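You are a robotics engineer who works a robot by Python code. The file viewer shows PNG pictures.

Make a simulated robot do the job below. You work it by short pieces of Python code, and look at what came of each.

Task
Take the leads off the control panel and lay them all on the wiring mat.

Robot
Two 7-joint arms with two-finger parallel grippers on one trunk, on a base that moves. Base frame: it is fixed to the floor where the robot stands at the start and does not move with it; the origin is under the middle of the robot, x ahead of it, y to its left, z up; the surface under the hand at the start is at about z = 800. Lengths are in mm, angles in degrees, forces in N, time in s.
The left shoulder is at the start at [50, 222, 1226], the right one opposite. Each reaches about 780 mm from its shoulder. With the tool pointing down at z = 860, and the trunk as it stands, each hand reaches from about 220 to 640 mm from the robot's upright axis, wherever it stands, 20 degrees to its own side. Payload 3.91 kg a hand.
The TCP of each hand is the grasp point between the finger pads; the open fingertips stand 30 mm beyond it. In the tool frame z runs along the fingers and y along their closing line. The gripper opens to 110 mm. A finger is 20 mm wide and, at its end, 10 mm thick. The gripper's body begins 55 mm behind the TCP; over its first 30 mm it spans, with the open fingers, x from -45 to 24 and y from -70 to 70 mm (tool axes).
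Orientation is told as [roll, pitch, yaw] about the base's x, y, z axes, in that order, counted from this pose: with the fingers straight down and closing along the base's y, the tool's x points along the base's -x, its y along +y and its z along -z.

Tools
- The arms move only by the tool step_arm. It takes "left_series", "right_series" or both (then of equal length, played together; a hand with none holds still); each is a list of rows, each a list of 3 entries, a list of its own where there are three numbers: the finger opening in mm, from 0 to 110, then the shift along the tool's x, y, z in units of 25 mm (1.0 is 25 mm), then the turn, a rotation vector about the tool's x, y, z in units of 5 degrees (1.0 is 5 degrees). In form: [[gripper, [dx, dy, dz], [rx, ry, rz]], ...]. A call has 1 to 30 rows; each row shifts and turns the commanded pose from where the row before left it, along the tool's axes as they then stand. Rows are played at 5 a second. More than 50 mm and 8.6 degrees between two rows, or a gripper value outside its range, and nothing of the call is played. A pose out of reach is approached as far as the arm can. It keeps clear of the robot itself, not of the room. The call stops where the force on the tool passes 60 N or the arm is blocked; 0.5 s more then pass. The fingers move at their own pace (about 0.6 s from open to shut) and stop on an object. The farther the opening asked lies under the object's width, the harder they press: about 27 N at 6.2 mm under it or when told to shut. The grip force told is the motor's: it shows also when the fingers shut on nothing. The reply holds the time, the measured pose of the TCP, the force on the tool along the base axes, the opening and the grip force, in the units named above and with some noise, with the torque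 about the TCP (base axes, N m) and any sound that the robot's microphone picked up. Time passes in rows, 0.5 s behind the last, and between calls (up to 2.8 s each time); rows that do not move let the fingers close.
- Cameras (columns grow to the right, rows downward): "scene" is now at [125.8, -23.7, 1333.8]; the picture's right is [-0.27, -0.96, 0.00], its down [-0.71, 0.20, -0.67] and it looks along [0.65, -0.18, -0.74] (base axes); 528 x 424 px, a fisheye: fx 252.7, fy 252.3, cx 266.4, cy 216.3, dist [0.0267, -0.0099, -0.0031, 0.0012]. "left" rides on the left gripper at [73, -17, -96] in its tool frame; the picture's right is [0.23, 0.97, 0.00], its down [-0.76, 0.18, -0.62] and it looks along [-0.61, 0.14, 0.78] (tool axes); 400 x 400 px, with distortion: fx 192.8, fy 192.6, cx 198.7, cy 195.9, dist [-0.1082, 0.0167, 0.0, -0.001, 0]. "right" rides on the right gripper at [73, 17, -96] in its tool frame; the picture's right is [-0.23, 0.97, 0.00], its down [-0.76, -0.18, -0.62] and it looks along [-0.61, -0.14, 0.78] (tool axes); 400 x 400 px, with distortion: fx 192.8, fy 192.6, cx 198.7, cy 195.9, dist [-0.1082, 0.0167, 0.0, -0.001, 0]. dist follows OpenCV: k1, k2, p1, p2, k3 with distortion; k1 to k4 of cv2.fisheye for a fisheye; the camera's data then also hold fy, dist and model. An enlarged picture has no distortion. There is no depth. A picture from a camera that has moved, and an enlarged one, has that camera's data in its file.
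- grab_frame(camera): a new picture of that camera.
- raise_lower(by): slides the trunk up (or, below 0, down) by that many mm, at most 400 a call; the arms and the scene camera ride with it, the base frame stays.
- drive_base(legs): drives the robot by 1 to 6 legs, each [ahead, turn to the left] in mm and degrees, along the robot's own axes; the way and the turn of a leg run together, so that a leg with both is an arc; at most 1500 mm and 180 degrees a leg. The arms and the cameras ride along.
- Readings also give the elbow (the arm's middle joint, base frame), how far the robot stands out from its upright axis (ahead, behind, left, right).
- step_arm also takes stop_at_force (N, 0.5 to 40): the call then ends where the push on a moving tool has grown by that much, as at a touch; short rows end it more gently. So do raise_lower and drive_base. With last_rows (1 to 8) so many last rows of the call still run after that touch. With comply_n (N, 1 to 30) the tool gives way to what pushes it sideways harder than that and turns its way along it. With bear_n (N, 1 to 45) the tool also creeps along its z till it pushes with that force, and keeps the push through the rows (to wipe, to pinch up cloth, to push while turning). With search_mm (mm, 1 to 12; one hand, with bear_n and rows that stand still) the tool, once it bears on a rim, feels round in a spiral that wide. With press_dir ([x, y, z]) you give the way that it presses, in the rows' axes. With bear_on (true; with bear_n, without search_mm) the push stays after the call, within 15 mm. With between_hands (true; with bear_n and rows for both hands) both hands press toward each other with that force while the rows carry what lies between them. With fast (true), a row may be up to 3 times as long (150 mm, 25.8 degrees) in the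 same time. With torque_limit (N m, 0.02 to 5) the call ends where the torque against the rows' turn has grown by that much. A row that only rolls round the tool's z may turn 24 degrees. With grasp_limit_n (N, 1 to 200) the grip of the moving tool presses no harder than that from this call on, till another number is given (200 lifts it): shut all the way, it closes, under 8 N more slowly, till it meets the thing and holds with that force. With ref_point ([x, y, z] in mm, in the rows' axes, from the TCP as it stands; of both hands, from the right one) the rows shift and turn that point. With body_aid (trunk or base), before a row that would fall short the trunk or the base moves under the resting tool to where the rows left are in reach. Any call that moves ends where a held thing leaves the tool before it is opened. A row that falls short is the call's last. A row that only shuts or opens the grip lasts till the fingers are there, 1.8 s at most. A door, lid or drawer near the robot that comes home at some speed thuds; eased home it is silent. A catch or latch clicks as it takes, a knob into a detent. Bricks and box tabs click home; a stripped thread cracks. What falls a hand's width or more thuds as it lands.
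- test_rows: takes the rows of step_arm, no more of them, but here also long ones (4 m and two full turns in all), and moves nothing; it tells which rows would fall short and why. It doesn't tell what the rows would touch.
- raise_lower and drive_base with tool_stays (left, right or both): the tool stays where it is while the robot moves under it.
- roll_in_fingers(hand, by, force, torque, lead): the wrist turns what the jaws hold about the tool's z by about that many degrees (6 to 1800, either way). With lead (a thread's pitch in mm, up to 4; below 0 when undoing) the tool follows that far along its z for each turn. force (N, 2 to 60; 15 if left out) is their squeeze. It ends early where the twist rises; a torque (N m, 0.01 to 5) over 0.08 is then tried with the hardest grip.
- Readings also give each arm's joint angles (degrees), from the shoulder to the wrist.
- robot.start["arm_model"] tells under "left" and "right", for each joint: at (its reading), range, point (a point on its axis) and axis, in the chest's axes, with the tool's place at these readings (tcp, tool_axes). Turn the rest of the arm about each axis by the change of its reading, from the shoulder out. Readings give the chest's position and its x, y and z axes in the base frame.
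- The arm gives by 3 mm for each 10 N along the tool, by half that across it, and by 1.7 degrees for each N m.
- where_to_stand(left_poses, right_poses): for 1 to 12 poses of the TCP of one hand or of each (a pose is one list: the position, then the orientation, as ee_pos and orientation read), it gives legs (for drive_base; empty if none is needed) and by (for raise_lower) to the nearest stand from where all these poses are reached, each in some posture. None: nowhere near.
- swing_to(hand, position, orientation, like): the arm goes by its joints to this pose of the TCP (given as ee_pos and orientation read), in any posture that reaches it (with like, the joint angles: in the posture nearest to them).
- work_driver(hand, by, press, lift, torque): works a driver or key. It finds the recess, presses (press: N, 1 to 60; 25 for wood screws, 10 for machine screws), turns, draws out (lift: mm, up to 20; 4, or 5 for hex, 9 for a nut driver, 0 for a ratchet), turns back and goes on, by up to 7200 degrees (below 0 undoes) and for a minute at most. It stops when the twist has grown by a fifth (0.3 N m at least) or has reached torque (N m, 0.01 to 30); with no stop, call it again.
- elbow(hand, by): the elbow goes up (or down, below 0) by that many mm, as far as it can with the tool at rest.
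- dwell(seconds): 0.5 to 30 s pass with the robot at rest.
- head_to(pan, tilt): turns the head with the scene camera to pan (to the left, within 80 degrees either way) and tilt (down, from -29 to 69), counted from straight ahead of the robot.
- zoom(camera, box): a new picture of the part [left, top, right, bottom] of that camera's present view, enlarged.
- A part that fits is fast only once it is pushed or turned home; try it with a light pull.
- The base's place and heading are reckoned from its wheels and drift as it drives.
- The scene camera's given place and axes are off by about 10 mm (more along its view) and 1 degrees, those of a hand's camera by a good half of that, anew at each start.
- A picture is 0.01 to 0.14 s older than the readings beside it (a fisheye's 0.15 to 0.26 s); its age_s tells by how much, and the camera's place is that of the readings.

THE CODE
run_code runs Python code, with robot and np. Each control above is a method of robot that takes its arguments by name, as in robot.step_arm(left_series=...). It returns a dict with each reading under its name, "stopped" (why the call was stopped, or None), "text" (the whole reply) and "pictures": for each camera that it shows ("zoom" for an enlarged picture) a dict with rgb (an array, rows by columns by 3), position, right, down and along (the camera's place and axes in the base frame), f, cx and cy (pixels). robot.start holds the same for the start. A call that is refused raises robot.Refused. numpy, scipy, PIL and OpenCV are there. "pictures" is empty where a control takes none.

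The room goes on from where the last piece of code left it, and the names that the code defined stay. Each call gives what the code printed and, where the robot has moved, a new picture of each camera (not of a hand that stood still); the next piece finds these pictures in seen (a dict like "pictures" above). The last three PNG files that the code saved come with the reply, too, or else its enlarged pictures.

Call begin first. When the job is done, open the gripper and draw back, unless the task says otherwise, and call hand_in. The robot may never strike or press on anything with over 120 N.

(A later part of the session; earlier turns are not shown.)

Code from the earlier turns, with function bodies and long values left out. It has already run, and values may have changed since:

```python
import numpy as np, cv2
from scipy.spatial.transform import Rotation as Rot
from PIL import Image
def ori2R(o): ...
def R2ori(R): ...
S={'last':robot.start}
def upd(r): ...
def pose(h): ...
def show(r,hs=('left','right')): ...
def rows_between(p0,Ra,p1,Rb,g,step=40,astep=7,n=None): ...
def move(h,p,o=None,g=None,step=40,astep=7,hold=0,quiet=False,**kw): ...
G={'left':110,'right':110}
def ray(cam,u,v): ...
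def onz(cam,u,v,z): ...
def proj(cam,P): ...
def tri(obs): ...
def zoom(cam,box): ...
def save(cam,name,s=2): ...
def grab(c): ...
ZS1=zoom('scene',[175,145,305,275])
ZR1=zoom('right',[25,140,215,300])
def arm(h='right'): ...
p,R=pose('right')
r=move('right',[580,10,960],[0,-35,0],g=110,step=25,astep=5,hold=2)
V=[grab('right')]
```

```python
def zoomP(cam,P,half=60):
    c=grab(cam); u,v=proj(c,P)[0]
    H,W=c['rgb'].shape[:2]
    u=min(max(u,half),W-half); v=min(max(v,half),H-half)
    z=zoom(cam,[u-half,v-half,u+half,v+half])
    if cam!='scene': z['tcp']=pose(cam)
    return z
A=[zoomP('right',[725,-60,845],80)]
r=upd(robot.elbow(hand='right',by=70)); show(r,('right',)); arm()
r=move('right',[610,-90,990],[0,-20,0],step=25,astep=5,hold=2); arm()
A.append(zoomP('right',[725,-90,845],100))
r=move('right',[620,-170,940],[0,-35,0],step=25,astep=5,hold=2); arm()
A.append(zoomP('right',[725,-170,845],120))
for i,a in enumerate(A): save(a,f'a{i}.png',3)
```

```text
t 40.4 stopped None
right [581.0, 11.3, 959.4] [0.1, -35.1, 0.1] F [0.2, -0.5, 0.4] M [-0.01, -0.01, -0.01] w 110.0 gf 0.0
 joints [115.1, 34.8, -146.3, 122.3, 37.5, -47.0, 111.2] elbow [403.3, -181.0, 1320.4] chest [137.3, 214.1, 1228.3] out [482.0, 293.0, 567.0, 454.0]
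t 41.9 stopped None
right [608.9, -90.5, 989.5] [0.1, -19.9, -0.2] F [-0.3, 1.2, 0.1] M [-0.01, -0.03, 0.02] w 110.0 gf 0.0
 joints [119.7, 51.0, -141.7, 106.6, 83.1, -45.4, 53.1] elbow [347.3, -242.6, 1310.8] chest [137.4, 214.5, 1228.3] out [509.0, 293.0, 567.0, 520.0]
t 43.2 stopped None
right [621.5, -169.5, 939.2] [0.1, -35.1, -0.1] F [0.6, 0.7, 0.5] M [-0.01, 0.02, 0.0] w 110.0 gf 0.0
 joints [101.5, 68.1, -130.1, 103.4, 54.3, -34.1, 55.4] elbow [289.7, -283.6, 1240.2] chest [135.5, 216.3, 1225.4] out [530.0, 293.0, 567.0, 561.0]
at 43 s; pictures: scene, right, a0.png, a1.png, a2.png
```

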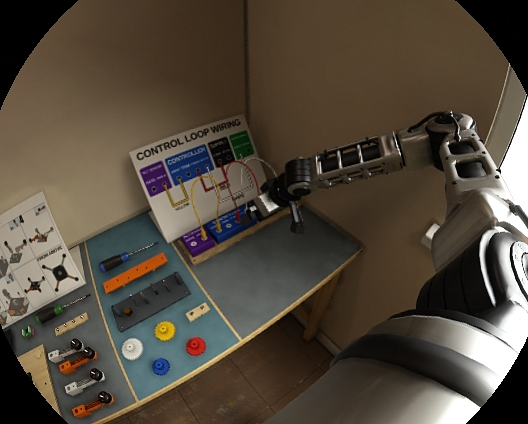

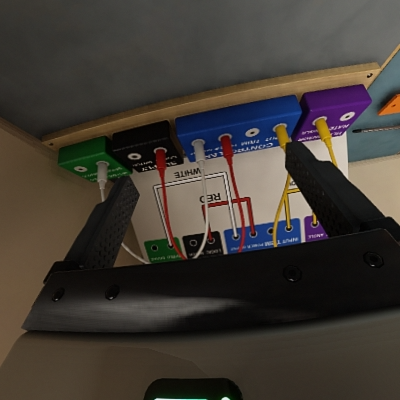

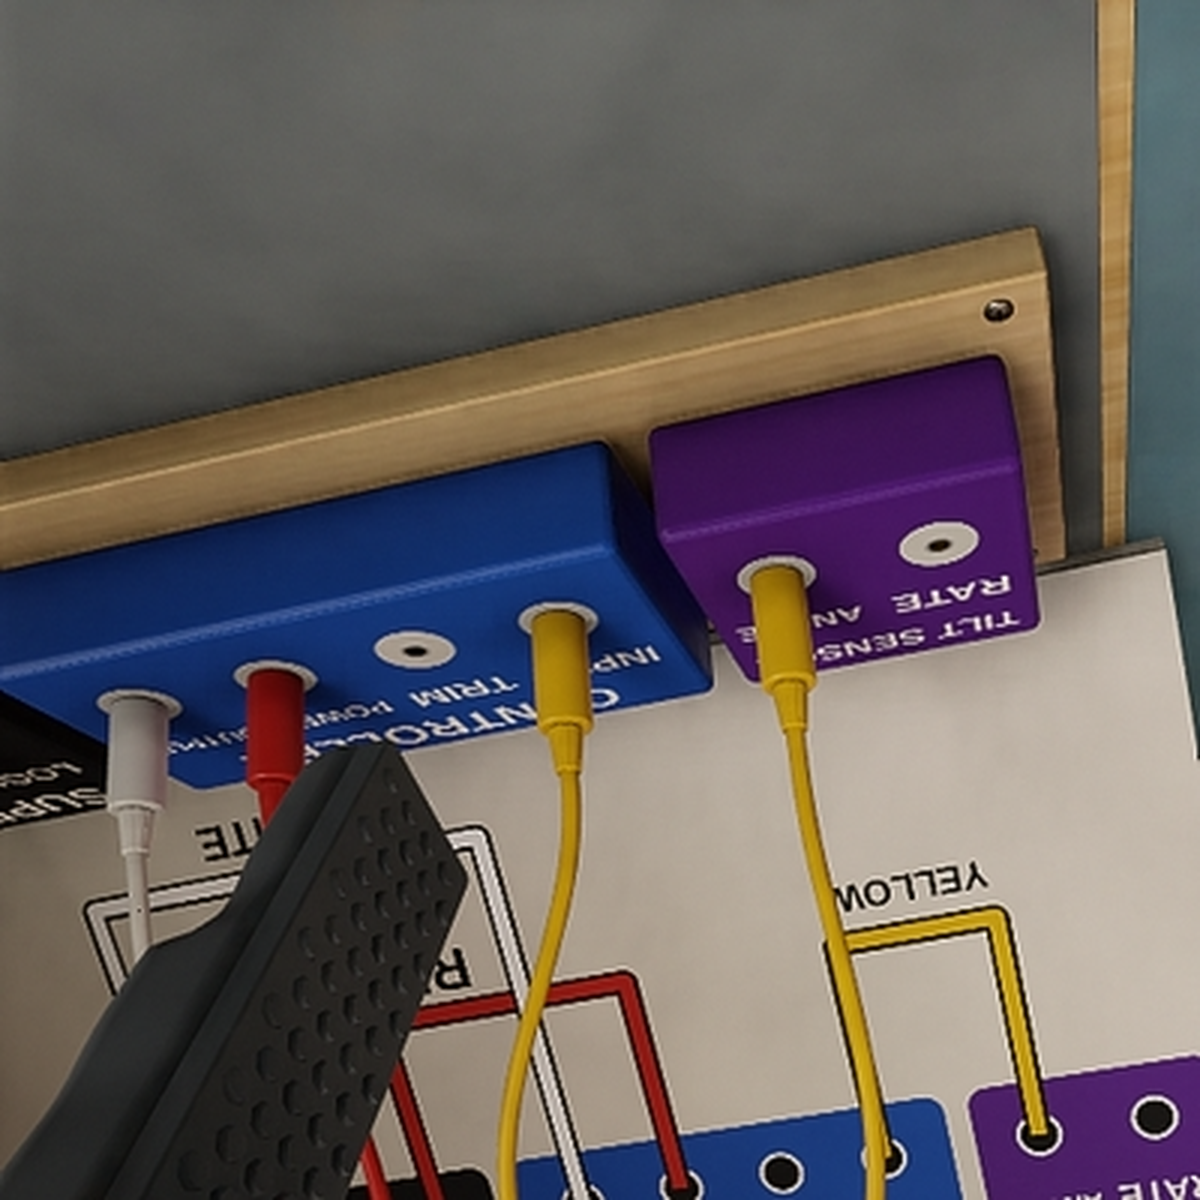

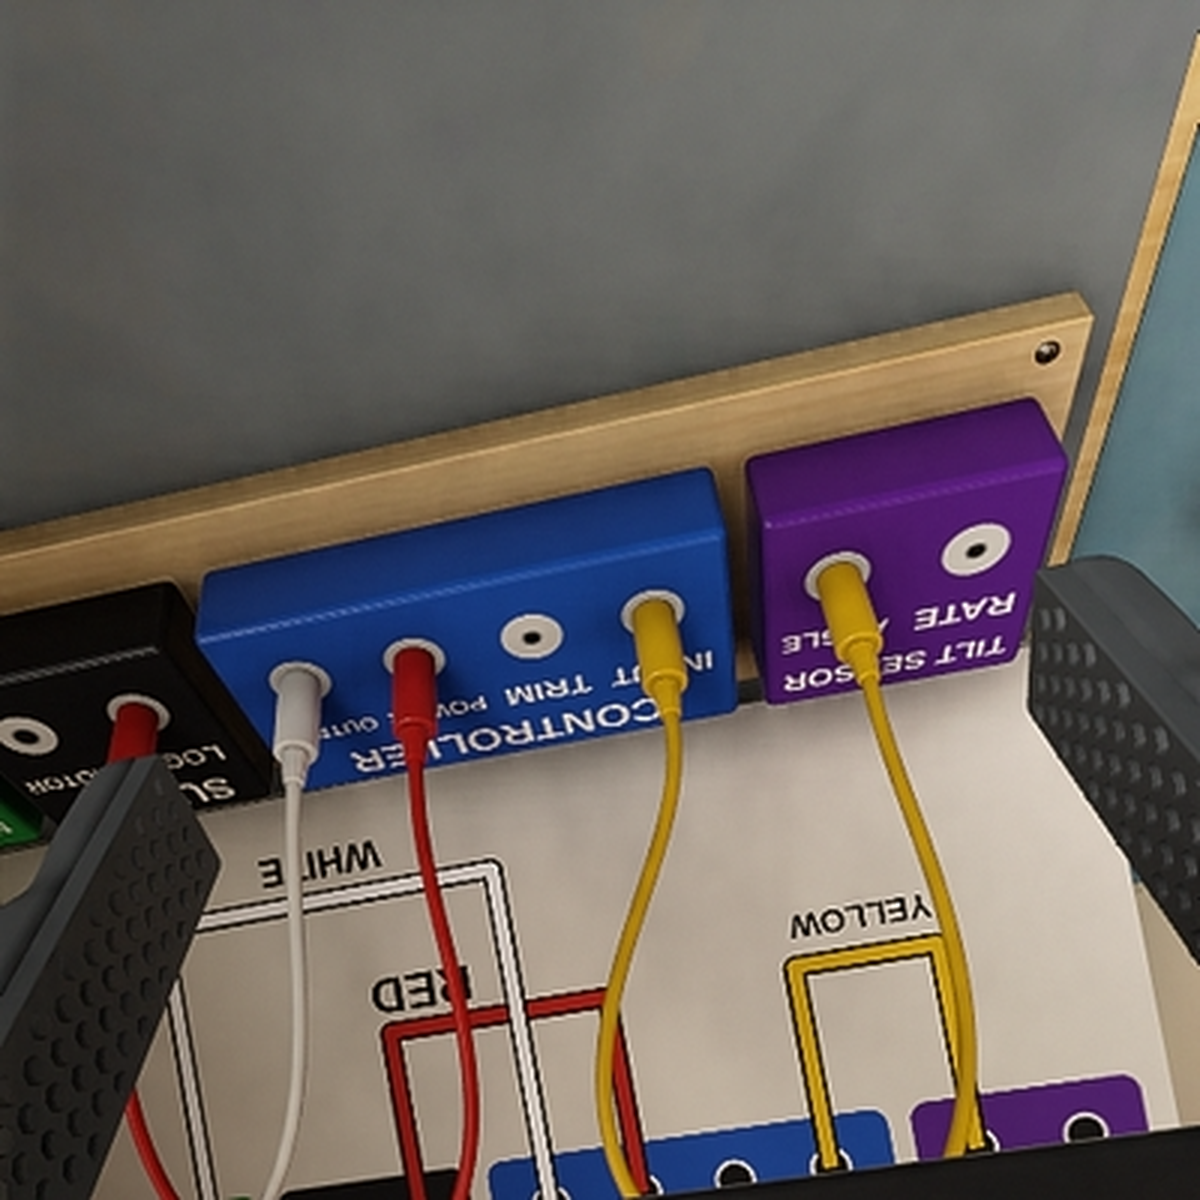

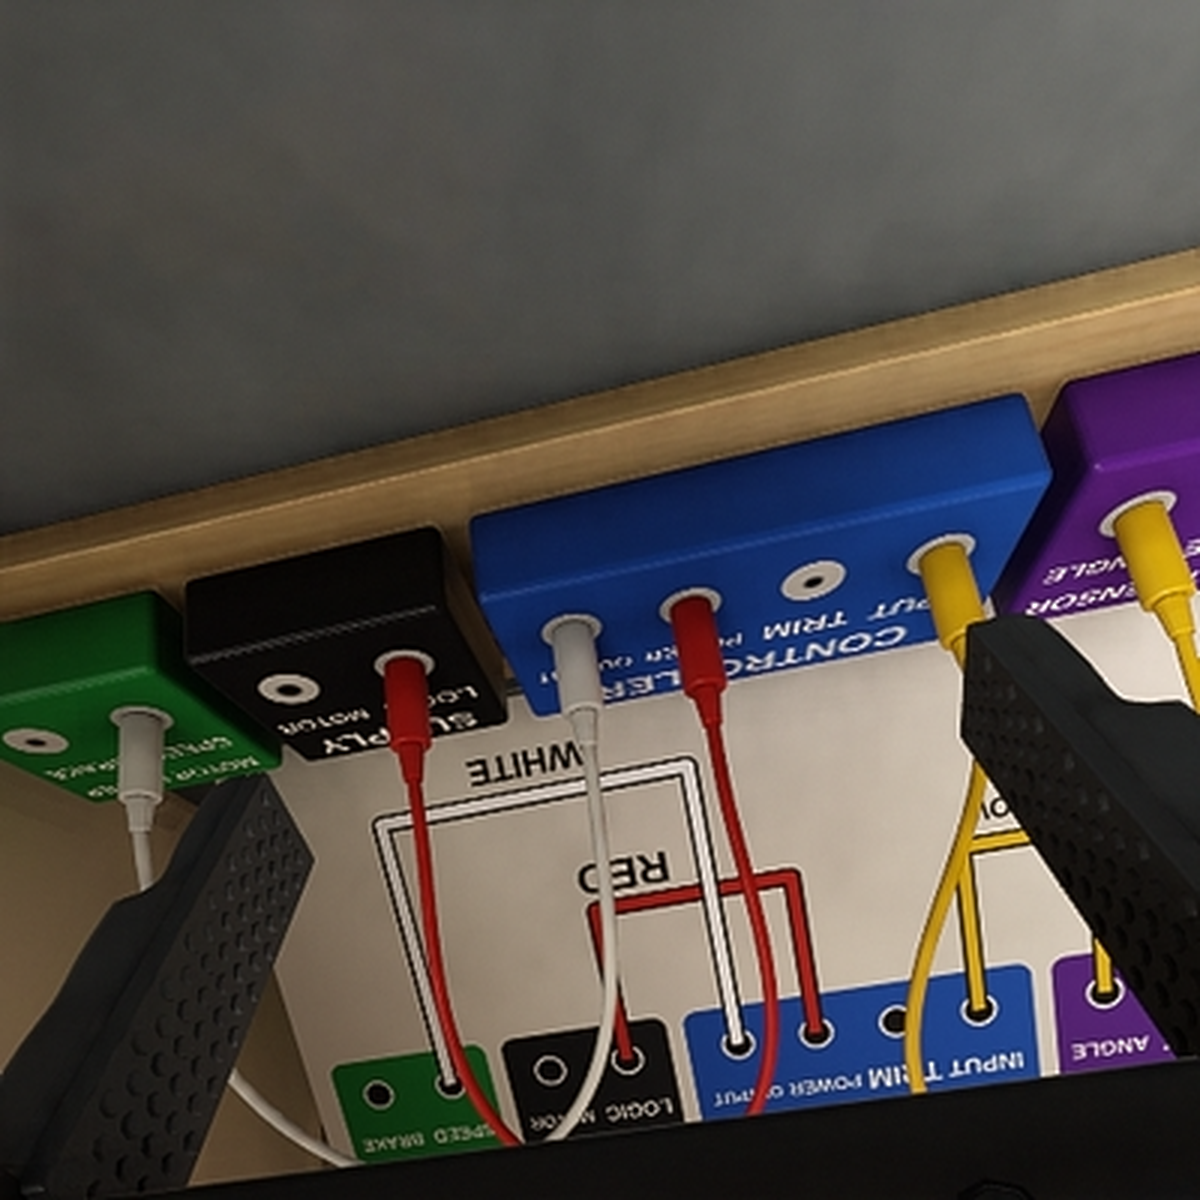

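```python
def T(*obs):
    return tri([(c,(x+.5)/s-.5,(y+.5)/s-.5) for c,x,y,s in obs])
L={
'RATE':[(A[0],938,545,3),(A[1],976,550,3)],
'TRIM':[(A[0],415,651,3),(A[1],532,637,3),(A[2],814,581,3)],
'MOTOR':[(A[1],26,737,3),(A[2],290,690,3)],
'screw':[(A[0],998,310,3),(A[1],1047,352,3)],
'Y1base':[(A[0],777,577,3),(A[1],838,575,3),(A[2],1138,514,3)],
'Y2base':[(A[0],558,620,3),(A[1],653,612,3),(A[2],941,555,3)],
'R1base':[(A[0],276,679,3),(A[1],413,659,3),(A[2],690,607,3)],
'W1base':[(A[0],139,706,3),(A[1],300,682,3),(A[2],571,631,3)],
'R2base':[(A[1],138,714,3),(A[2],403,666,3)],
'Y1top':[(A[0],794,730,3),(A[1],869,681,3),(A[2],1182,632,3)],
'Y2top':[(A[0],568,769,3),(A[1],671,714,3)],
'W1top':[(A[0],134,851,3),(A[1],294,785,3),(A[2],587,742,3)],
'postY':[(A[0],995,917,3),(A[1],940,945,3)],
'postW':[(A[0],480,835,3),(A[1],492,868,3),(A[2],689,767,3)],
'postTRIM':[(A[0],781,1171,3),(A[1],735,1176,3),(A[2],895,1021,3)],
'boardcorner':[(A[0],1033,228,3),(A[1],1077,292,3)],
}
for k,o in L.items(): print(k,*T(*o))
for k,(x,y) in {'RATE':(185,814),'TRIM':(465,671),'MOTOR':(768,516),'BRAKE':(912,442),'Y1':(273,772),'W2':(852,476),'R2':(703,552)}.items():
    print(k,onz(ZS1,x/2,y/2,838))
print(onz(A[2],141/3,722/3,838),onz(A[2],36/3,743/3,838))
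```

```text
RATE [722.6  12.7 843.4] [1.7, 1.7]
TRIM [ 720.6 -107.3  842.3] [1.4, 1.1, 0.4]
MOTOR [ 719.9 -264.1  840.2] [0.4, 0.4]
screw [688.5  33.5 816.1] [1.5, 1.5]
Y1base [721.3 -23.  843.3] [1.5, 1.2, 0.4]
Y2base [720.9 -73.2 842.5] [1.7, 1.1, 0.6]
R1base [ 720.4 -141.9  841.5] [1.2, 0.6, 0.7]
W1base [ 720.2 -176.5  840.9] [1.3, 0.8, 0.6]
R2base [ 721.1 -228.   839.8] [0.5, 0.5]
Y1top [722.3 -23.4 879.3] [1.8, 1.8, 0.4]
Y2top [722.6 -73.7 877.3] [1.6, 1.6]
W1top [ 721.1 -177.   876.5] [1.6, 1.3, 0.3]
postY [860.6   3.2 890.2] [2.5, 2.5]
postW [ 834.8 -149.4  842.1] [2.2, 0.7, 1.5]
postTRIM [896.5 -81.4 951.7] [2.4, 1.2, 1.6]
boardcorner [681.5  42.7 805.6] [1.6, 1.6]
RATE [719.   10.6 838. ]
TRIM [ 714.6 -105.2  838. ]
MOTOR [ 709.  -253.1  838. ]
BRAKE [ 706.1 -333.6  838. ]
Y1 [716.4 -23.2 838. ]
W2 [ 705.8 -297.7  838. ]
R2 [ 709. -218.  838.]
[ 723.7 -317.4  838. ] [ 722.3 -354.2  838. ]
at 43 s; pictures: none, as the robot has not moved
```

```python
def onx(cam,u,v,x):
    o,d=ray(cam,u,v); return o+d*(x-o[0])/d[0]
tr={'R':[(532,568),(515,500),(470,410),(447,330),(445,260),(470,200),(517,178),(580,200),(640,260),(680,350),(697,440),(702,482)],
'W':[(601,535),(585,440),(563,330),(560,260),(585,195),(640,155),(720,175),(790,235),(840,320),(855,408)],
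'Y':[(378,643),(378,560),(390,460),(380,380),(340,315),(280,292),(230,305),(185,350),(172,430),(200,550),(240,650),(259,702)]}
for k,t in tr.items():
    P=np.array([onx(ZS1,x/2,y/2,{'R':710,'W':708,'Y':716}[k]) for x,y in t]); print(k,np.linalg.norm(np.diff(P,axis=0),axis=1).sum(),P[:,2].max(),P[0],P[-1])
from scipy.optimize import least_squares
keys=list(L.keys())
def corr(cam,q):
    p,R=cam['tcp']; c=dict(cam)
    dR=R@Rot.from_rotvec(np.radians(q[:3])).as_matrix()@R.T
    for a in ('right','down','along'): c[a]=dR@cam[a]
    c['position']=cam['position']+R@q[3:6]
    return c
def res(v):
    q=v[:6]; out=list(q[:3]/0.5)+list(q[3:]/3.5)
    for i,k in enumerate(keys):
        P=v[6+3*i:9+3*i]
        for c,x,y,s in L[k]:
            o,d=ray(corr(c,q),(x+.5)/s-.5,(y+.5)/s-.5); e=(P-o)-d*((P-o)@d); out+=list(e/0.8)
    return np.array(out)
v0=np.concatenate([np.zeros(6)]+[T(*L[k])[0] for k in keys])
sol=least_squares(res,v0); print(np.round(sol.x[:6],2).tolist(),np.sqrt(np.mean(sol.fun**2)))
for i,k in enumerate(keys): print(k,sol.x[6+3*i:9+3*i])
c=grab('scene'); 
for uv in [(241,340),(362,249),(302,208),(193,266)]: print(onz(c,*uv,802))
print(robot.where_to_stand(right_poses=[[706,-315,872,0,-40,-15]])['text'])
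```

```text
R 372.3180263392759 1037.0595369243351 [ 710.  -136.7  875.4] [ 710.  -219.   873.4]
W 371.9330106690607 1028.5764399442533 [ 708.  -167.6  875.7] [ 708.  -299.8  871.8]
Y 351.90275870376547 1029.5691931745878 [716.  -72.4 872.1] [716.  -24.1 873.7]
[0.82, -0.03, -0.34, -2.08, -0.14, 7.09] 0.488417405554712
RATE [724.4   8.9 840.3]
TRIM [ 724.  -110.4  839.3]
MOTOR [ 722.4 -265.5  839.3]
screw [691.1  29.2 812.7]
Y1base [725.7 -26.6 838.5]
Y2base [724.8 -76.5 838.7]
R1base [ 723.5 -144.6  839.3]
W1base [ 722.8 -178.6  839.5]
R2base [ 723.7 -229.8  838.3]
Y1top [726.7 -26.4 874.3]
Y2top [724.  -75.7 875.1]
W1top [ 723.8 -178.6  874.6]
postY [858.8   0.  887.1]
postW [ 837.3 -152.2  839.8]
postTRIM [899.9 -83.2 947.3]
boardcorner [684.3  38.1 802.1]
[434.2  65.5 802. ]
[ 415.3 -359.3  802. ]
[ 660.5 -357.5  802. ]
[681.8  43.1 802. ]
legs: [[0.0, -45.0], [106.1, 0.0], [0.0, 45.0]]
by: 0.0
at 43 s; pictures: scene
```

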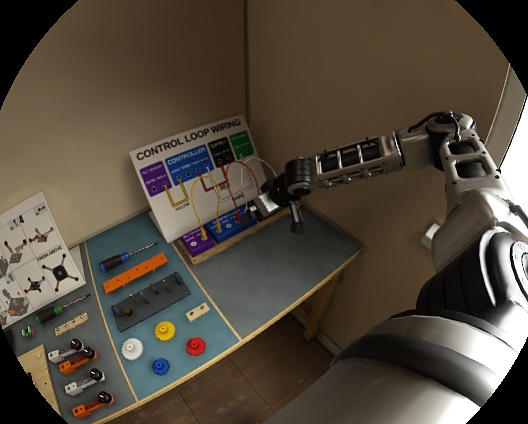

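```python
FT=[((268,775),(10,-55,30)),((314,858),(-10,-55,30)),((968,622),(10,55,30)),((962,738),(-10,55,30))]
def ftres(q):
    c=corr(A[2],q); p,R=A[2]['tcp']; out=[]
    for (x,y),t in FT:
        o,d=ray(c,(x+.5)/3-.5,(y+.5)/3-.5); P=p+R@np.array(t,float); e=(P-o)-d*((P-o)@d); out.append(R.T@e)
    return np.array(out)
print(ftres(np.zeros(6))); print(ftres(sol.x[:6]))
r=move('right',[600,-60,950],[0,-40,0],g=30,step=25,astep=5)
r=move('right',[670,-25,915],[0,-40,0],g=30,step=15,astep=5,hold=3); arm()
B=zoomP('right',[724,-25,855],70); save(B,'a.png',3)
```

```text
[[ 3.6 -1.3  1.2]
 [ 2.8 -1.4  1.1]
 [ 1.  -8.3  3.6]
 [ 1.4 -8.3  4.1]]
[[ 3.5 -2.8  0.2]
 [ 2.  -2.8 -0.2]
 [-0.  -4.7  1.7]
 [-0.3 -5.   1.6]]
t 44.5 stopped None
right [598.2, -60.2, 949.4] [-0.3, -40.1, 0.2] F [-0.1, 0.7, -0.2] M [0.04, 0.0, -0.02] w 30.3 gf 0.0
t 46.4 stopped None
right [670.0, -24.6, 914.4] [0.2, -39.7, 0.0] F [0.3, 0.4, 0.2] M [-0.02, 0.0, -0.04] w 30.3 gf 0.0
 joints [86.1, 45.5, -116.8, 99.8, 35.3, -46.0, 83.1] elbow [385.9, -218.6, 1204.3] chest [135.3, 215.7, 1226.4] out [572.0, 293.0, 567.0, 494.0]
at 46 s; pictures: scene, right, a.png
```

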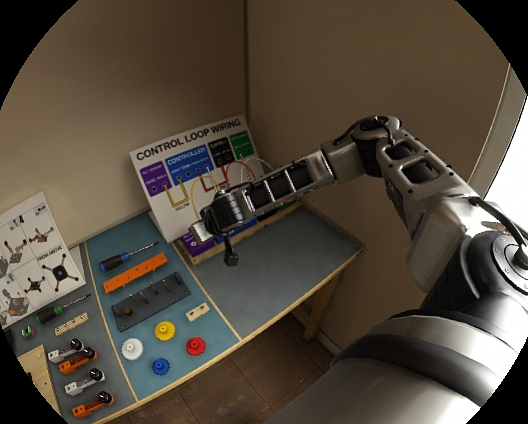

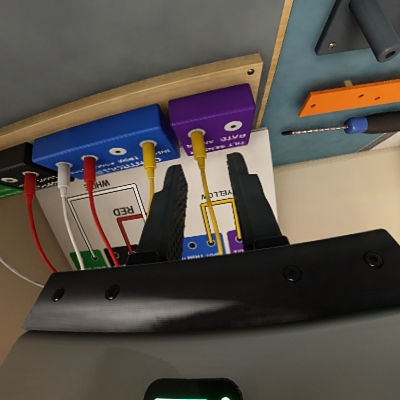

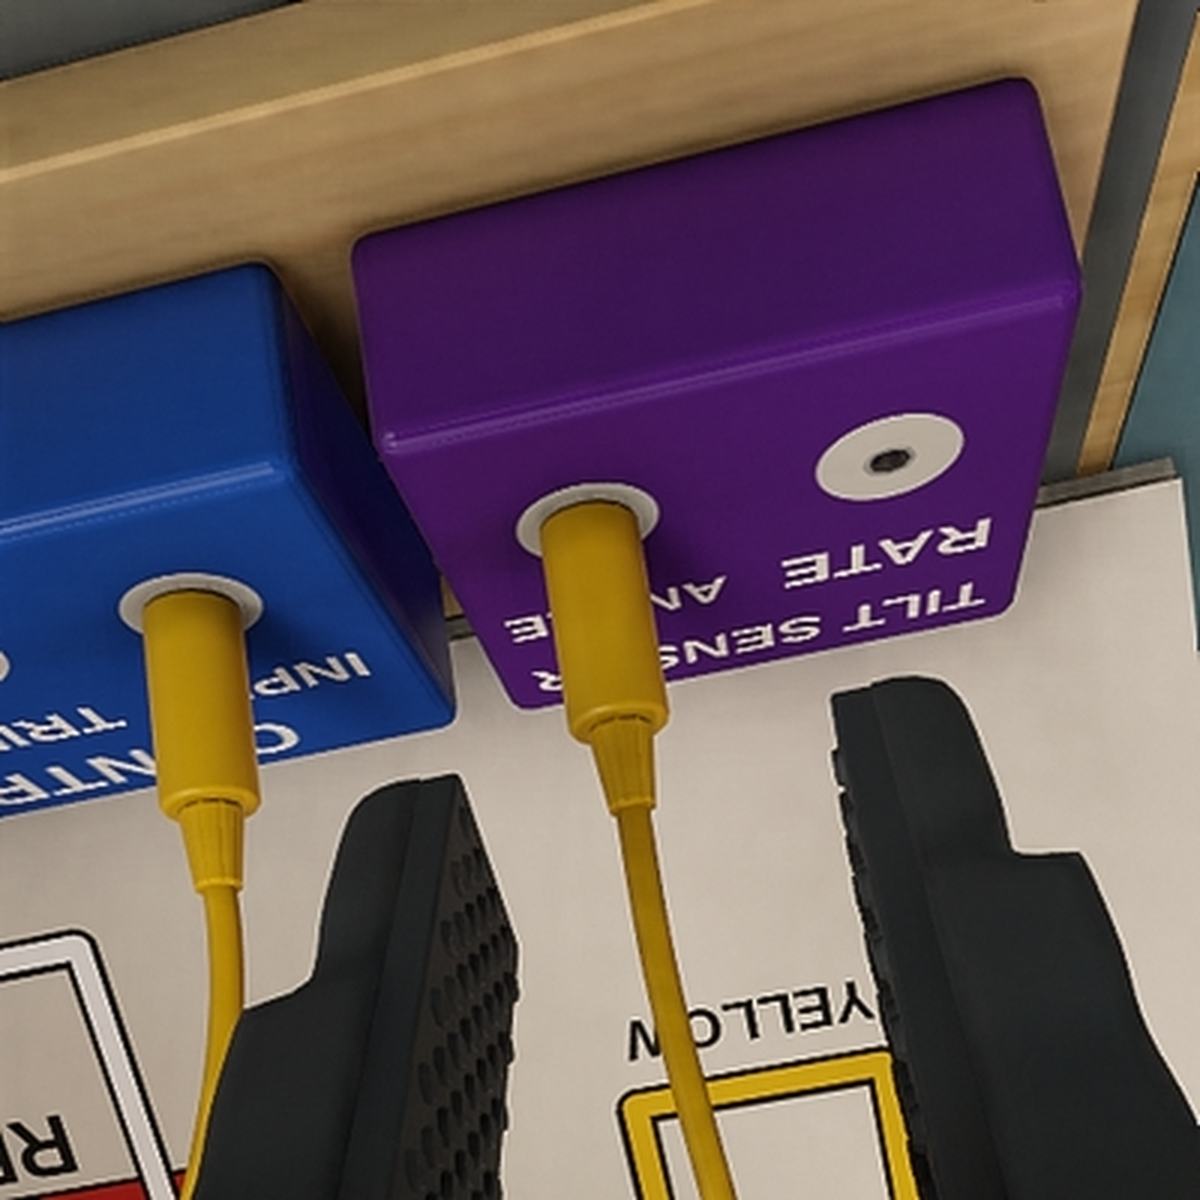

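```python
for k,xy in {'RATE':(889,459),'Y1base':(587,522),'Y2base':(191,608),'Y1top':(633,806),'Y2top':(219,884)}.items(): L[k].append((B,*xy,3))
FT2=[(A[2],xy,t) for xy,t in FT]+[(B,(458,775),(10,-15.1,30)),(B,(520,950),(-10,-15.1,30)),(B,(832,693),(10,15.1,30))]
def fres(q):
    out=[]
    for cam,(x,y),t in FT2:
        c=corr(cam,q); p,R=cam['tcp']
        o,d=ray(c,(x+.5)/3-.5,(y+.5)/3-.5); P=p+R@np.array(t,float); e=(P-o)-d*((P-o)@d); out.append(R.T@e)
    return np.array(out)
def res2(v): return np.concatenate([res(v),fres(v[:6]).ravel()/0.8])
sol=least_squares(res2,sol.x); Q=sol.x[:6]; print(np.round(Q,2).tolist(),np.sqrt(np.mean(sol.fun**2)))
print(fres(Q))
for i,k in enumerate(keys): print(k,sol.x[6+3*i:9+3*i])
print(B['position'],B['tcp'][0])
```

```text
[0.76, -0.38, -0.2, -1.32, -4.73, 9.37] 0.5417135247890468
[[ 1.8  0.2  1.1]
 [ 0.2  0.5  0.4]
 [-0.1 -0.  -0. ]
 [-0.3 -0.3 -0.1]
 [-0.2  0.5  0. ]
 [-0.9  0.2 -0.6]
 [-0.7 -1.3 -0.3]]
RATE [725.9   4.4 839.2]
TRIM [ 725.3 -115.   838.4]
MOTOR [ 722.5 -269.3  838.8]
screw [692.7  24.6 811.8]
Y1base [727.1 -31.2 837.7]
Y2base [726.2 -81.1 837.8]
R1base [ 724.7 -149.1  838.3]
W1base [ 723.9 -183.2  838.4]
R2base [ 724.  -234.   837.8]
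Y1top [728.  -31.  873.4]
Y2top [725.2 -80.4 874.1]
W1top [ 724.7 -183.2  873.5]
postY [859.9  -4.9 887.1]
postW [ 838.4 -156.9  839.5]
postTRIM [900.5 -88.3 947.4]
boardcorner [686.   33.6 801.2]
[552.3  -7.6 941.6] [670.  -24.6 914.4]
at 46 s; pictures: none, as the robot has not moved
```

```python
def zc(cam,P,half=60):
    z=zoomP(cam,P,half); return corr(z,Q) if cam=='right' else z
def mark(cam,pts,name,s=3,lines=()):
    im=np.array(Image.fromarray(np.asarray(cam['rgb']).astype(np.uint8)).resize((cam['rgb'].shape[1]*s,cam['rgb'].shape[0]*s),Image.LANCZOS))
    if len(pts):
        for u,v in proj(cam,pts):
            cv2.drawMarker(im,(int((u+.5)*s-.5),int((v+.5)*s-.5)),(0,255,255),cv2.MARKER_CROSS,14,1)
    Image.fromarray(im).save(name)
def gpose(xy,tilt=40,yaw=0,zg=856.5,d=11):
    R=ori2R([0,-tilt,yaw]); return np.array([xy[0],xy[1],zg])-(30-d)*R[:,2],R
PL={'Y1':(727,-31.1),'Y2':(726,-80.9),'R1':(724.8,-149.1),'W1':(724.2,-183.2),'R2':(724,-234),'W2':(722,-320)}
p,R=gpose(PL['Y1'])
r=move('right',p-25*R[:,2],R,g=30,step=10,hold=2)
r=move('right',p,R,g=30,step=4,hold=2,stop_at_force=4); arm()
c=zc('right',[*PL['Y1'],855],55); mark(c,[[*PL['Y1'],838],[*PL['Y1'],874]],'a.png',2)
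c=zc('scene',[*PL['Y1'],870],35); save(c,'b.png',2)
```

```text
t 47.7 stopped None
right [697.9, -31.3, 892.5] [-0.3, -40.0, 0.3] F [0.4, -0.4, 1.0] M [0.01, -0.01, 0.0] w 30.3 gf 0.0
t 49.7 stopped None
right [716.1, -32.7, 870.4] [-0.3, -40.0, 0.3] F [0.1, -0.3, 0.1] M [0.01, 0.02, -0.01] w 30.3 gf 0.2
 joints [79.5, 37.6, -116.3, 81.8, 35.9, -36.9, 80.4] elbow [406.5, -187.6, 1175.8] chest [136.0, 214.2, 1230.5] out [617.0, 293.0, 567.0, 462.0]
at 50 s; pictures: scene, right, a.png, b.png
```

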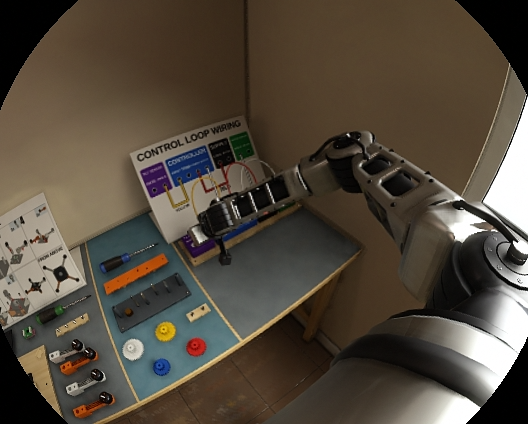

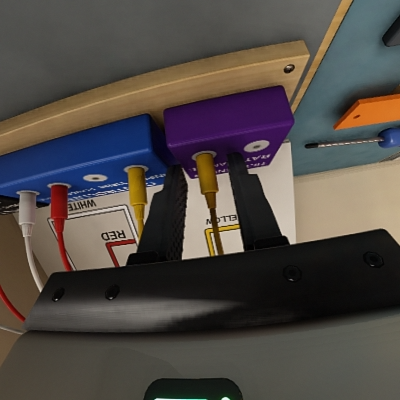

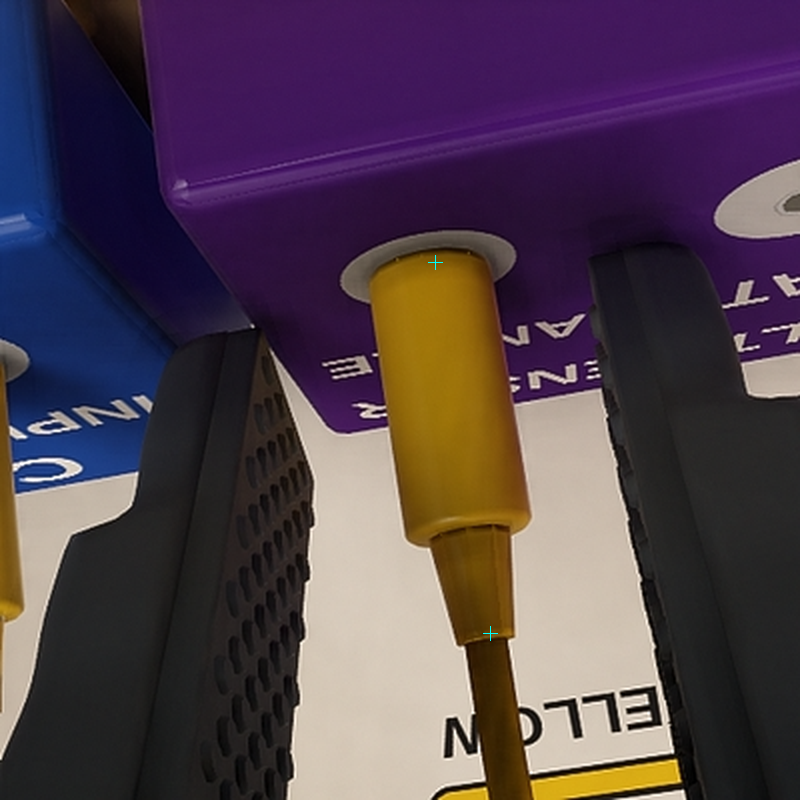

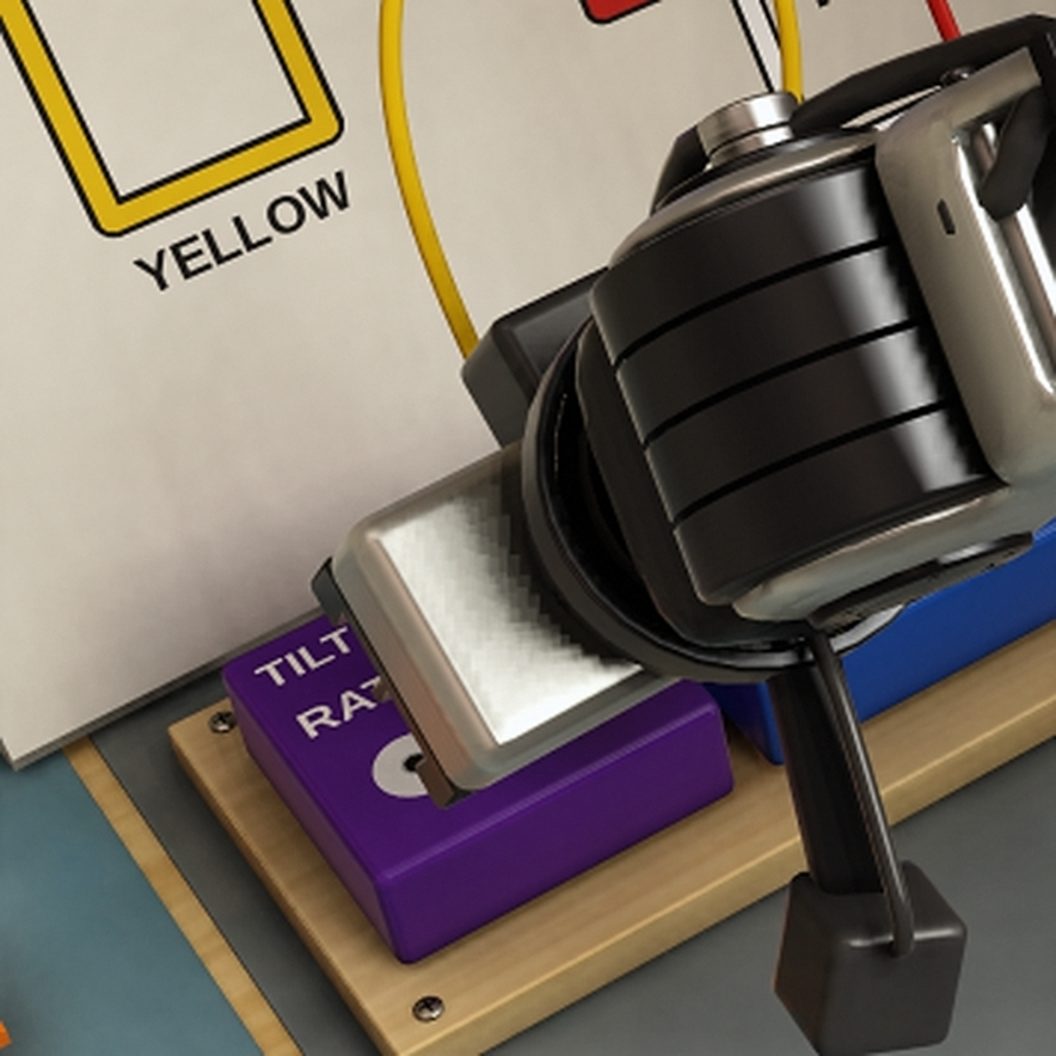

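```python
def grip(h,g,n=3,**kw):
    G[h]=g
    r=upd(robot.step_arm(**{h+'_series':[[float(g),[0,0,0],[0,0,0]]]*n},**kw)); show(r,(h,)); return r
def rel(h,d,**kw):
    p,R=pose(h); return move(h,p+np.array(d,float),R,**kw)
r=rel('right',[0,1,0],hold=1)
r=grip('right',0,4)
for i in range(3):
    r=rel('right',[0,0,4],step=2,hold=2)
c=zc('right',[*PL['Y1'],855],55); save(c,'a.png',2)
```

```text
t 50.3 stopped None
right [714.2, -29.8, 870.4] [-0.3, -40.0, 0.4] F [0.0, 0.1, -0.4] M [-0.04, -0.01, 0.03] w 30.3 gf 0.1
t 51.5 stopped None
right [715.5, -30.6, 871.6] [0.1, -40.0, -0.5] F [-2.4, -2.1, 1.5] M [-0.05, 0.04, -0.02] w 10.7 gf 26.9
t 52.5 stopped None
right [715.5, -30.6, 871.7] [0.0, -39.8, -0.4] F [3.6, -2.2, -7.3] M [-0.06, -0.08, -0.02] w 10.6 gf 26.9
t 53.4 stopped None
right [716.2, -32.0, 875.7] [0.1, -39.7, -0.4] F [0.3, -0.1, -8.9] M [-0.01, 0.13, -0.05] w 10.8 gf 27.2
t 54.5 stopped None
right [715.6, -32.0, 884.6] [0.2, -40.1, -0.5] F [-0.7, 0.0, 0.5] M [-0.02, 0.01, 0.06] w 10.8 gf 26.9
heard pop
at 54 s; pictures: scene, right, a.png
```

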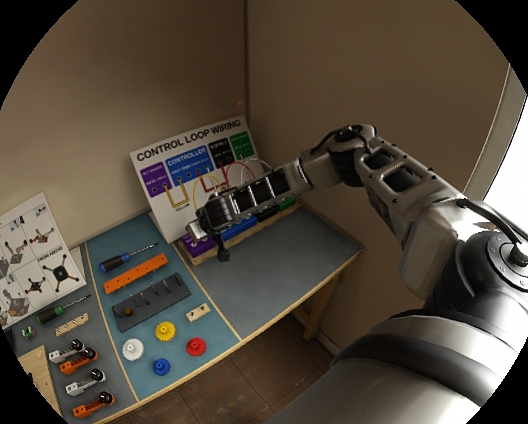

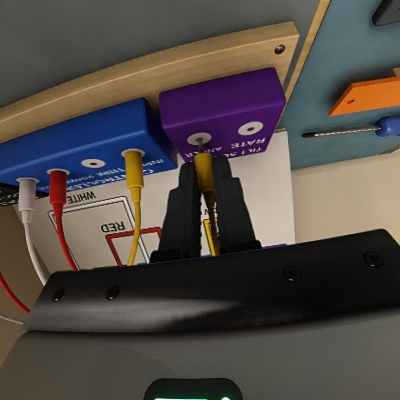

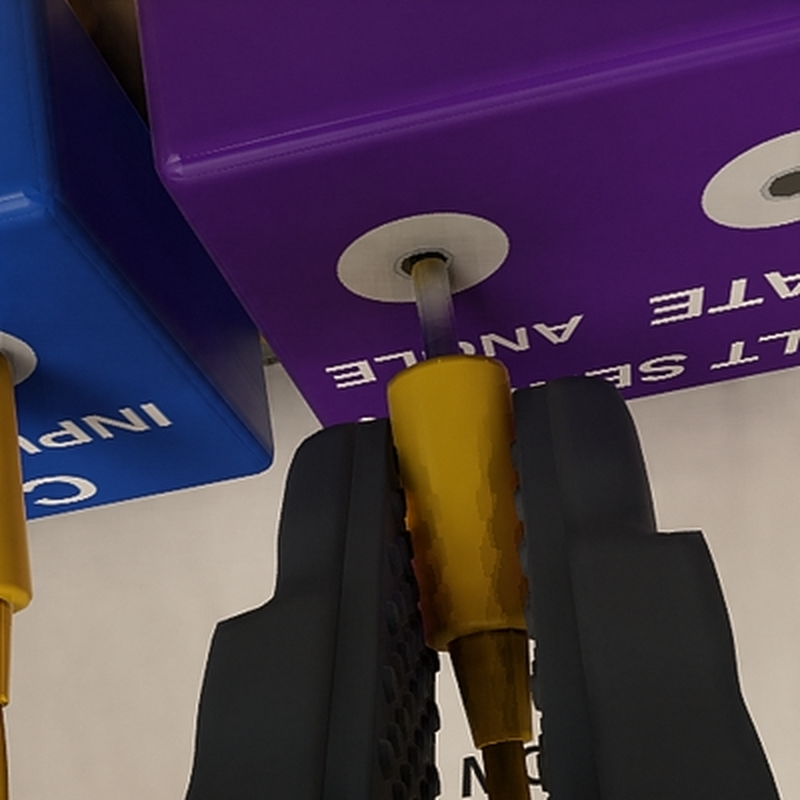

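```python
def tcp_for(P,tilt,yaw=0,d=11):
    R=ori2R([0,-tilt,yaw]); return np.array(P,float)-(30-d)*R[:,2],R
r=rel('right',[0,0,22],step=8)
r=move('right',*tcp_for([630,-10,905],25),step=15,astep=3); arm()
p1,R1=tcp_for([495,15,850],-15)
print(robot.test_rows(right_series=rows_between(*pose('right'),p1,R1,0))['text'])
c=zc('scene',[640,-60,900],70); save(c,'a.png',2)
```

```text
t 55.5 stopped None
right [714.2, -30.5, 905.0] [0.2, -40.0, -0.5] F [-1.2, 0.0, -0.5] M [0.0, 0.01, 0.04] w 10.8 gf 26.9
t 57.5 stopped None
right [623.6, -10.2, 921.7] [0.1, -24.9, 0.1] F [0.3, -0.2, 0.6] M [0.0, -0.02, -0.02] w 10.8 gf 27.4
 joints [93.1, 44.5, -120.6, 104.3, 57.5, -51.3, 73.1] elbow [391.6, -215.0, 1229.2] chest [136.5, 215.1, 1228.8] out [519.0, 293.0, 567.0, 491.0]
every row is in reach
at 58 s; pictures: scene, right, a.png
```

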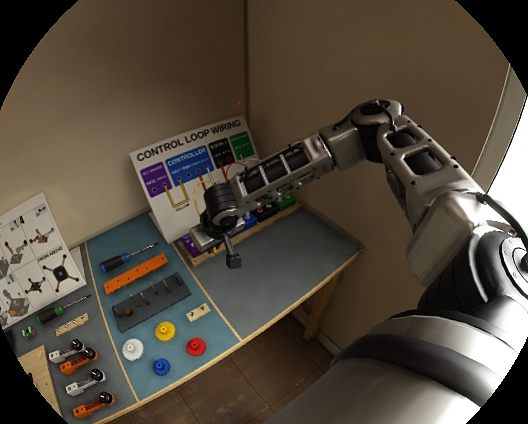

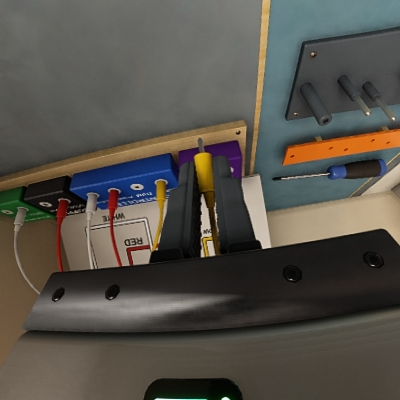

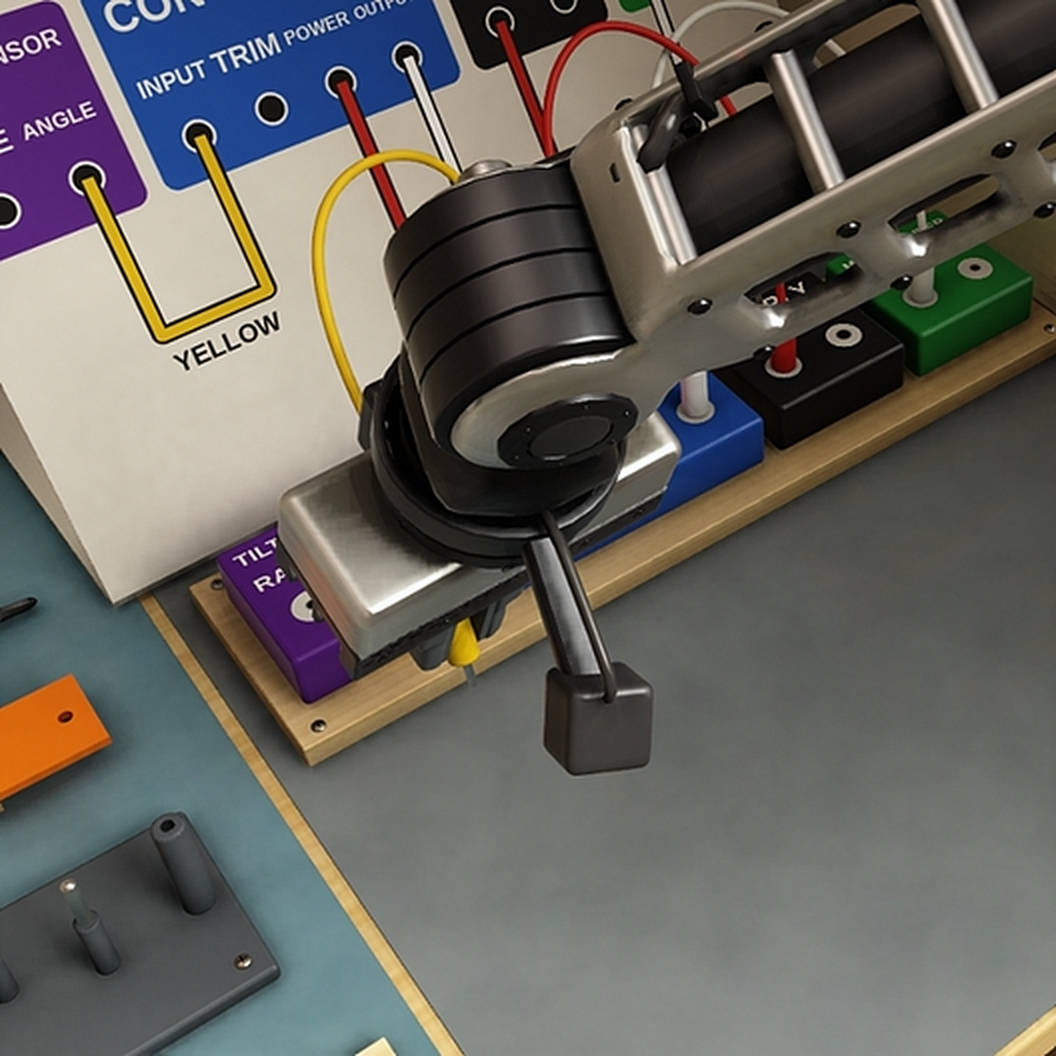

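```python
print(robot.test_rows(left_series=rows_between(*pose('left'),[540,270,1020],ori2R([0,-20,-95]),110))['text'])
r=move('left',[540,270,1020],[0,-20,-95],step=30,astep=6); arm('left')
r=move('right',p1,R1,step=15,astep=3,hold=1); arm()
cl=grab('left'); save(cl,'b.png',2)
c=zc('scene',[600,-60,860],75); save(c,'a.png',2)
```

```text
every row is in reach
t 60.5 stopped None
left [539.5, 269.8, 1019.8] [0.2, -20.0, -95.3] F [-0.6, -1.0, -0.2] M [0.0, -0.06, 0.01] w 109.9 gf 0.0
 joints [73.2, 39.9, -76.2, 111.0, 86.9, -78.7, -24.1] elbow [436.5, 598.0, 1164.6] chest [135.8, 215.1, 1231.8] out [520.0, 293.0, 462.0, 490.0]
t 63.8 stopped None
right [499.1, 13.5, 868.8] [-0.2, 14.8, -0.1] F [-0.3, -0.1, -0.8] M [0.02, -0.01, -0.01] w 10.8 gf 26.8
 joints [86.8, 37.9, -121.0, 98.4, 95.7, -66.0, 54.3] elbow [412.9, -188.5, 1210.0] chest [135.8, 215.1, 1231.6] out [474.0, 293.0, 463.0, 464.0]
at 64 s; pictures: scene, right, left, b.png, a.png
```

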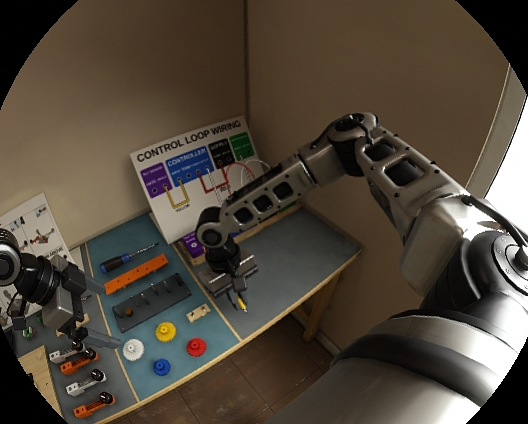

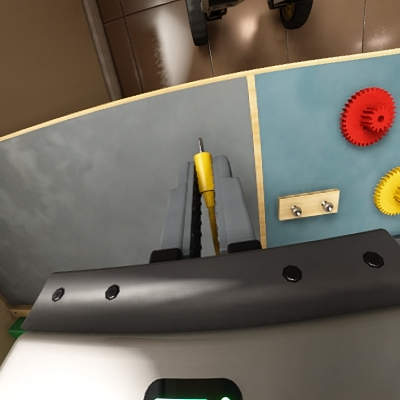

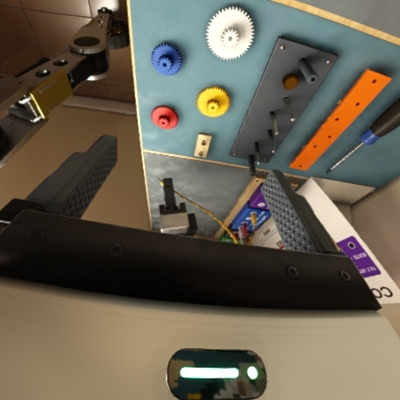

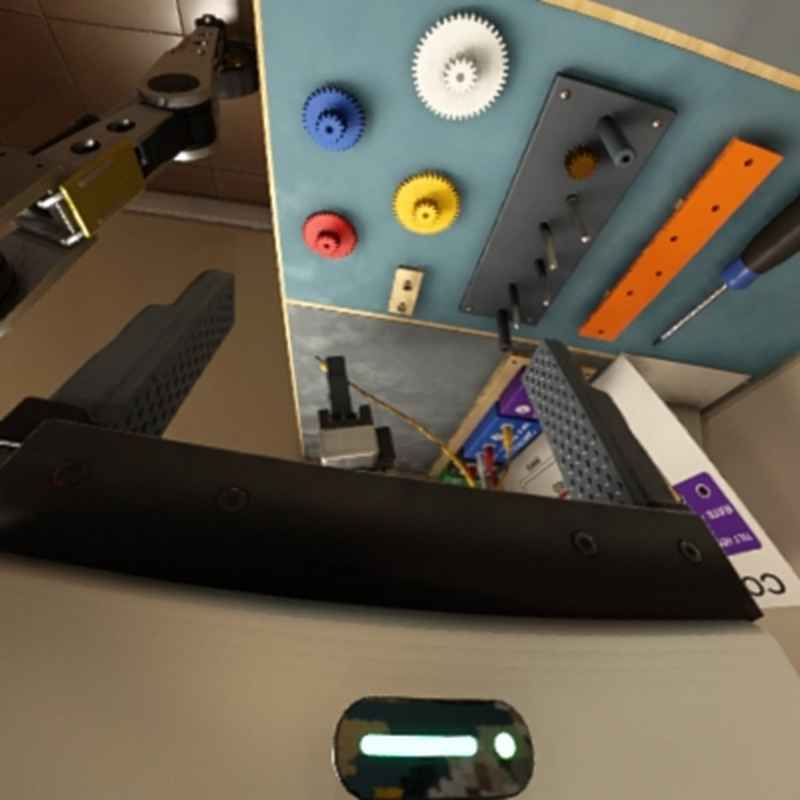

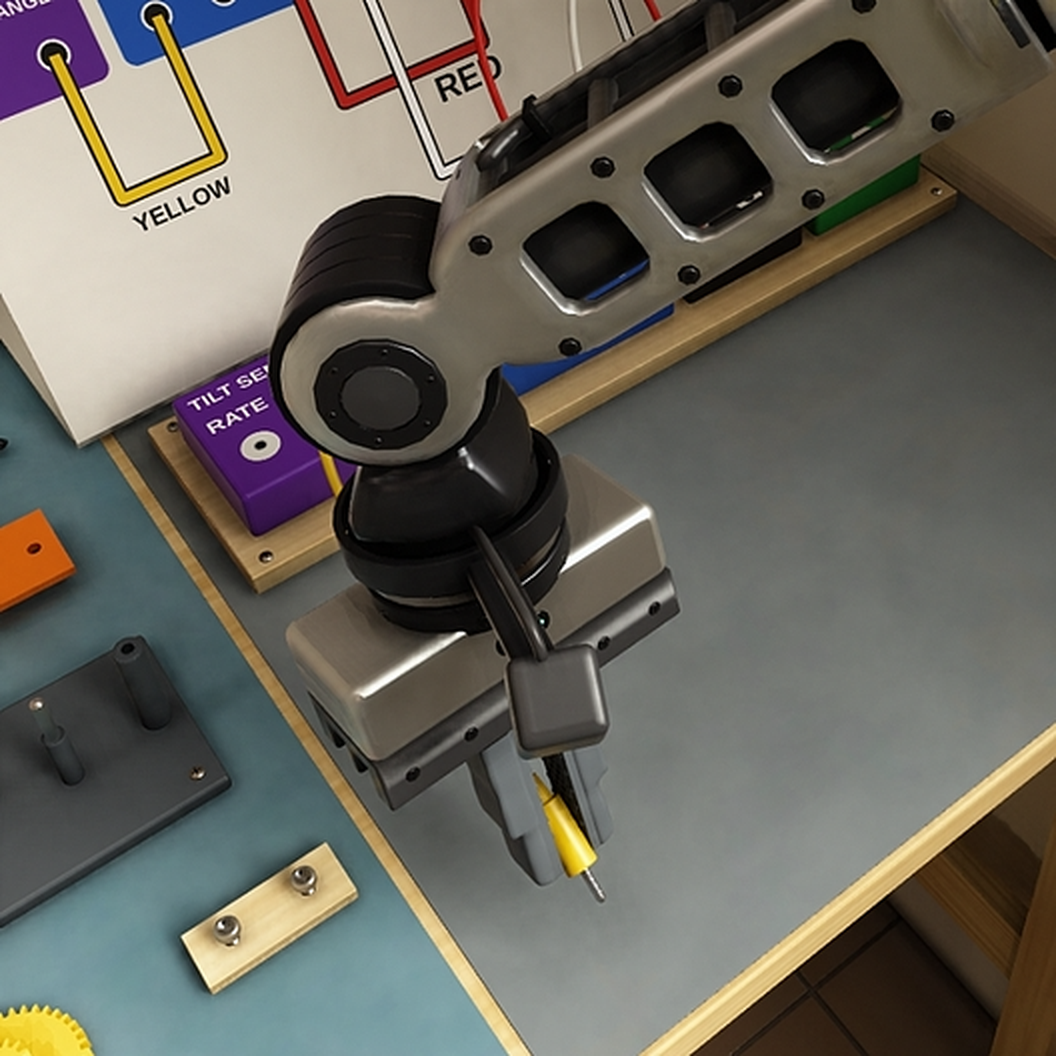

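```python
def gc():
    c=grab('right'); c['tcp']=pose('right'); return corr(c,Q)
c=gc()
for uv in [(247,77),(254,160),(261,245),(120,104),(20,134)]: print(onz(c,*uv,801))
r=move('right',*tcp_for([505,8,835],-18),step=10)
r=rel('right',[0,0,-22],step=2,stop_at_force=2,hold=1)
c=zc('right',pose('right')[0]+[0,0,-20],60); save(c,'a.png',2)
```

```text
[432.9  54.8 801. ]
[499.8  52.2 801. ]
[595.3  50.9 801. ]
[429.2 -51.2 801. ]
[ 426.4 -165.   801. ]
t 65.1 stopped None
right [510.5, 6.8, 851.9] [0.2, 18.1, 0.0] F [0.7, 0.4, 0.1] M [0.0, 0.03, 0.0] w 10.8 gf 26.7
t 67.8 stopped stopped in row 11 (right hand): the force on the tool changed by as much as was asked; the commanded pose now lies on the row's line, as far along as the tool got
right [510.2, 9.2, 834.4] [0.1, 18.0, 0.0] F [1.2, 0.2, -0.4] M [0.01, -0.02, -0.03] w 10.8 gf 27.1
at 68 s; pictures: scene, right, a.png
```

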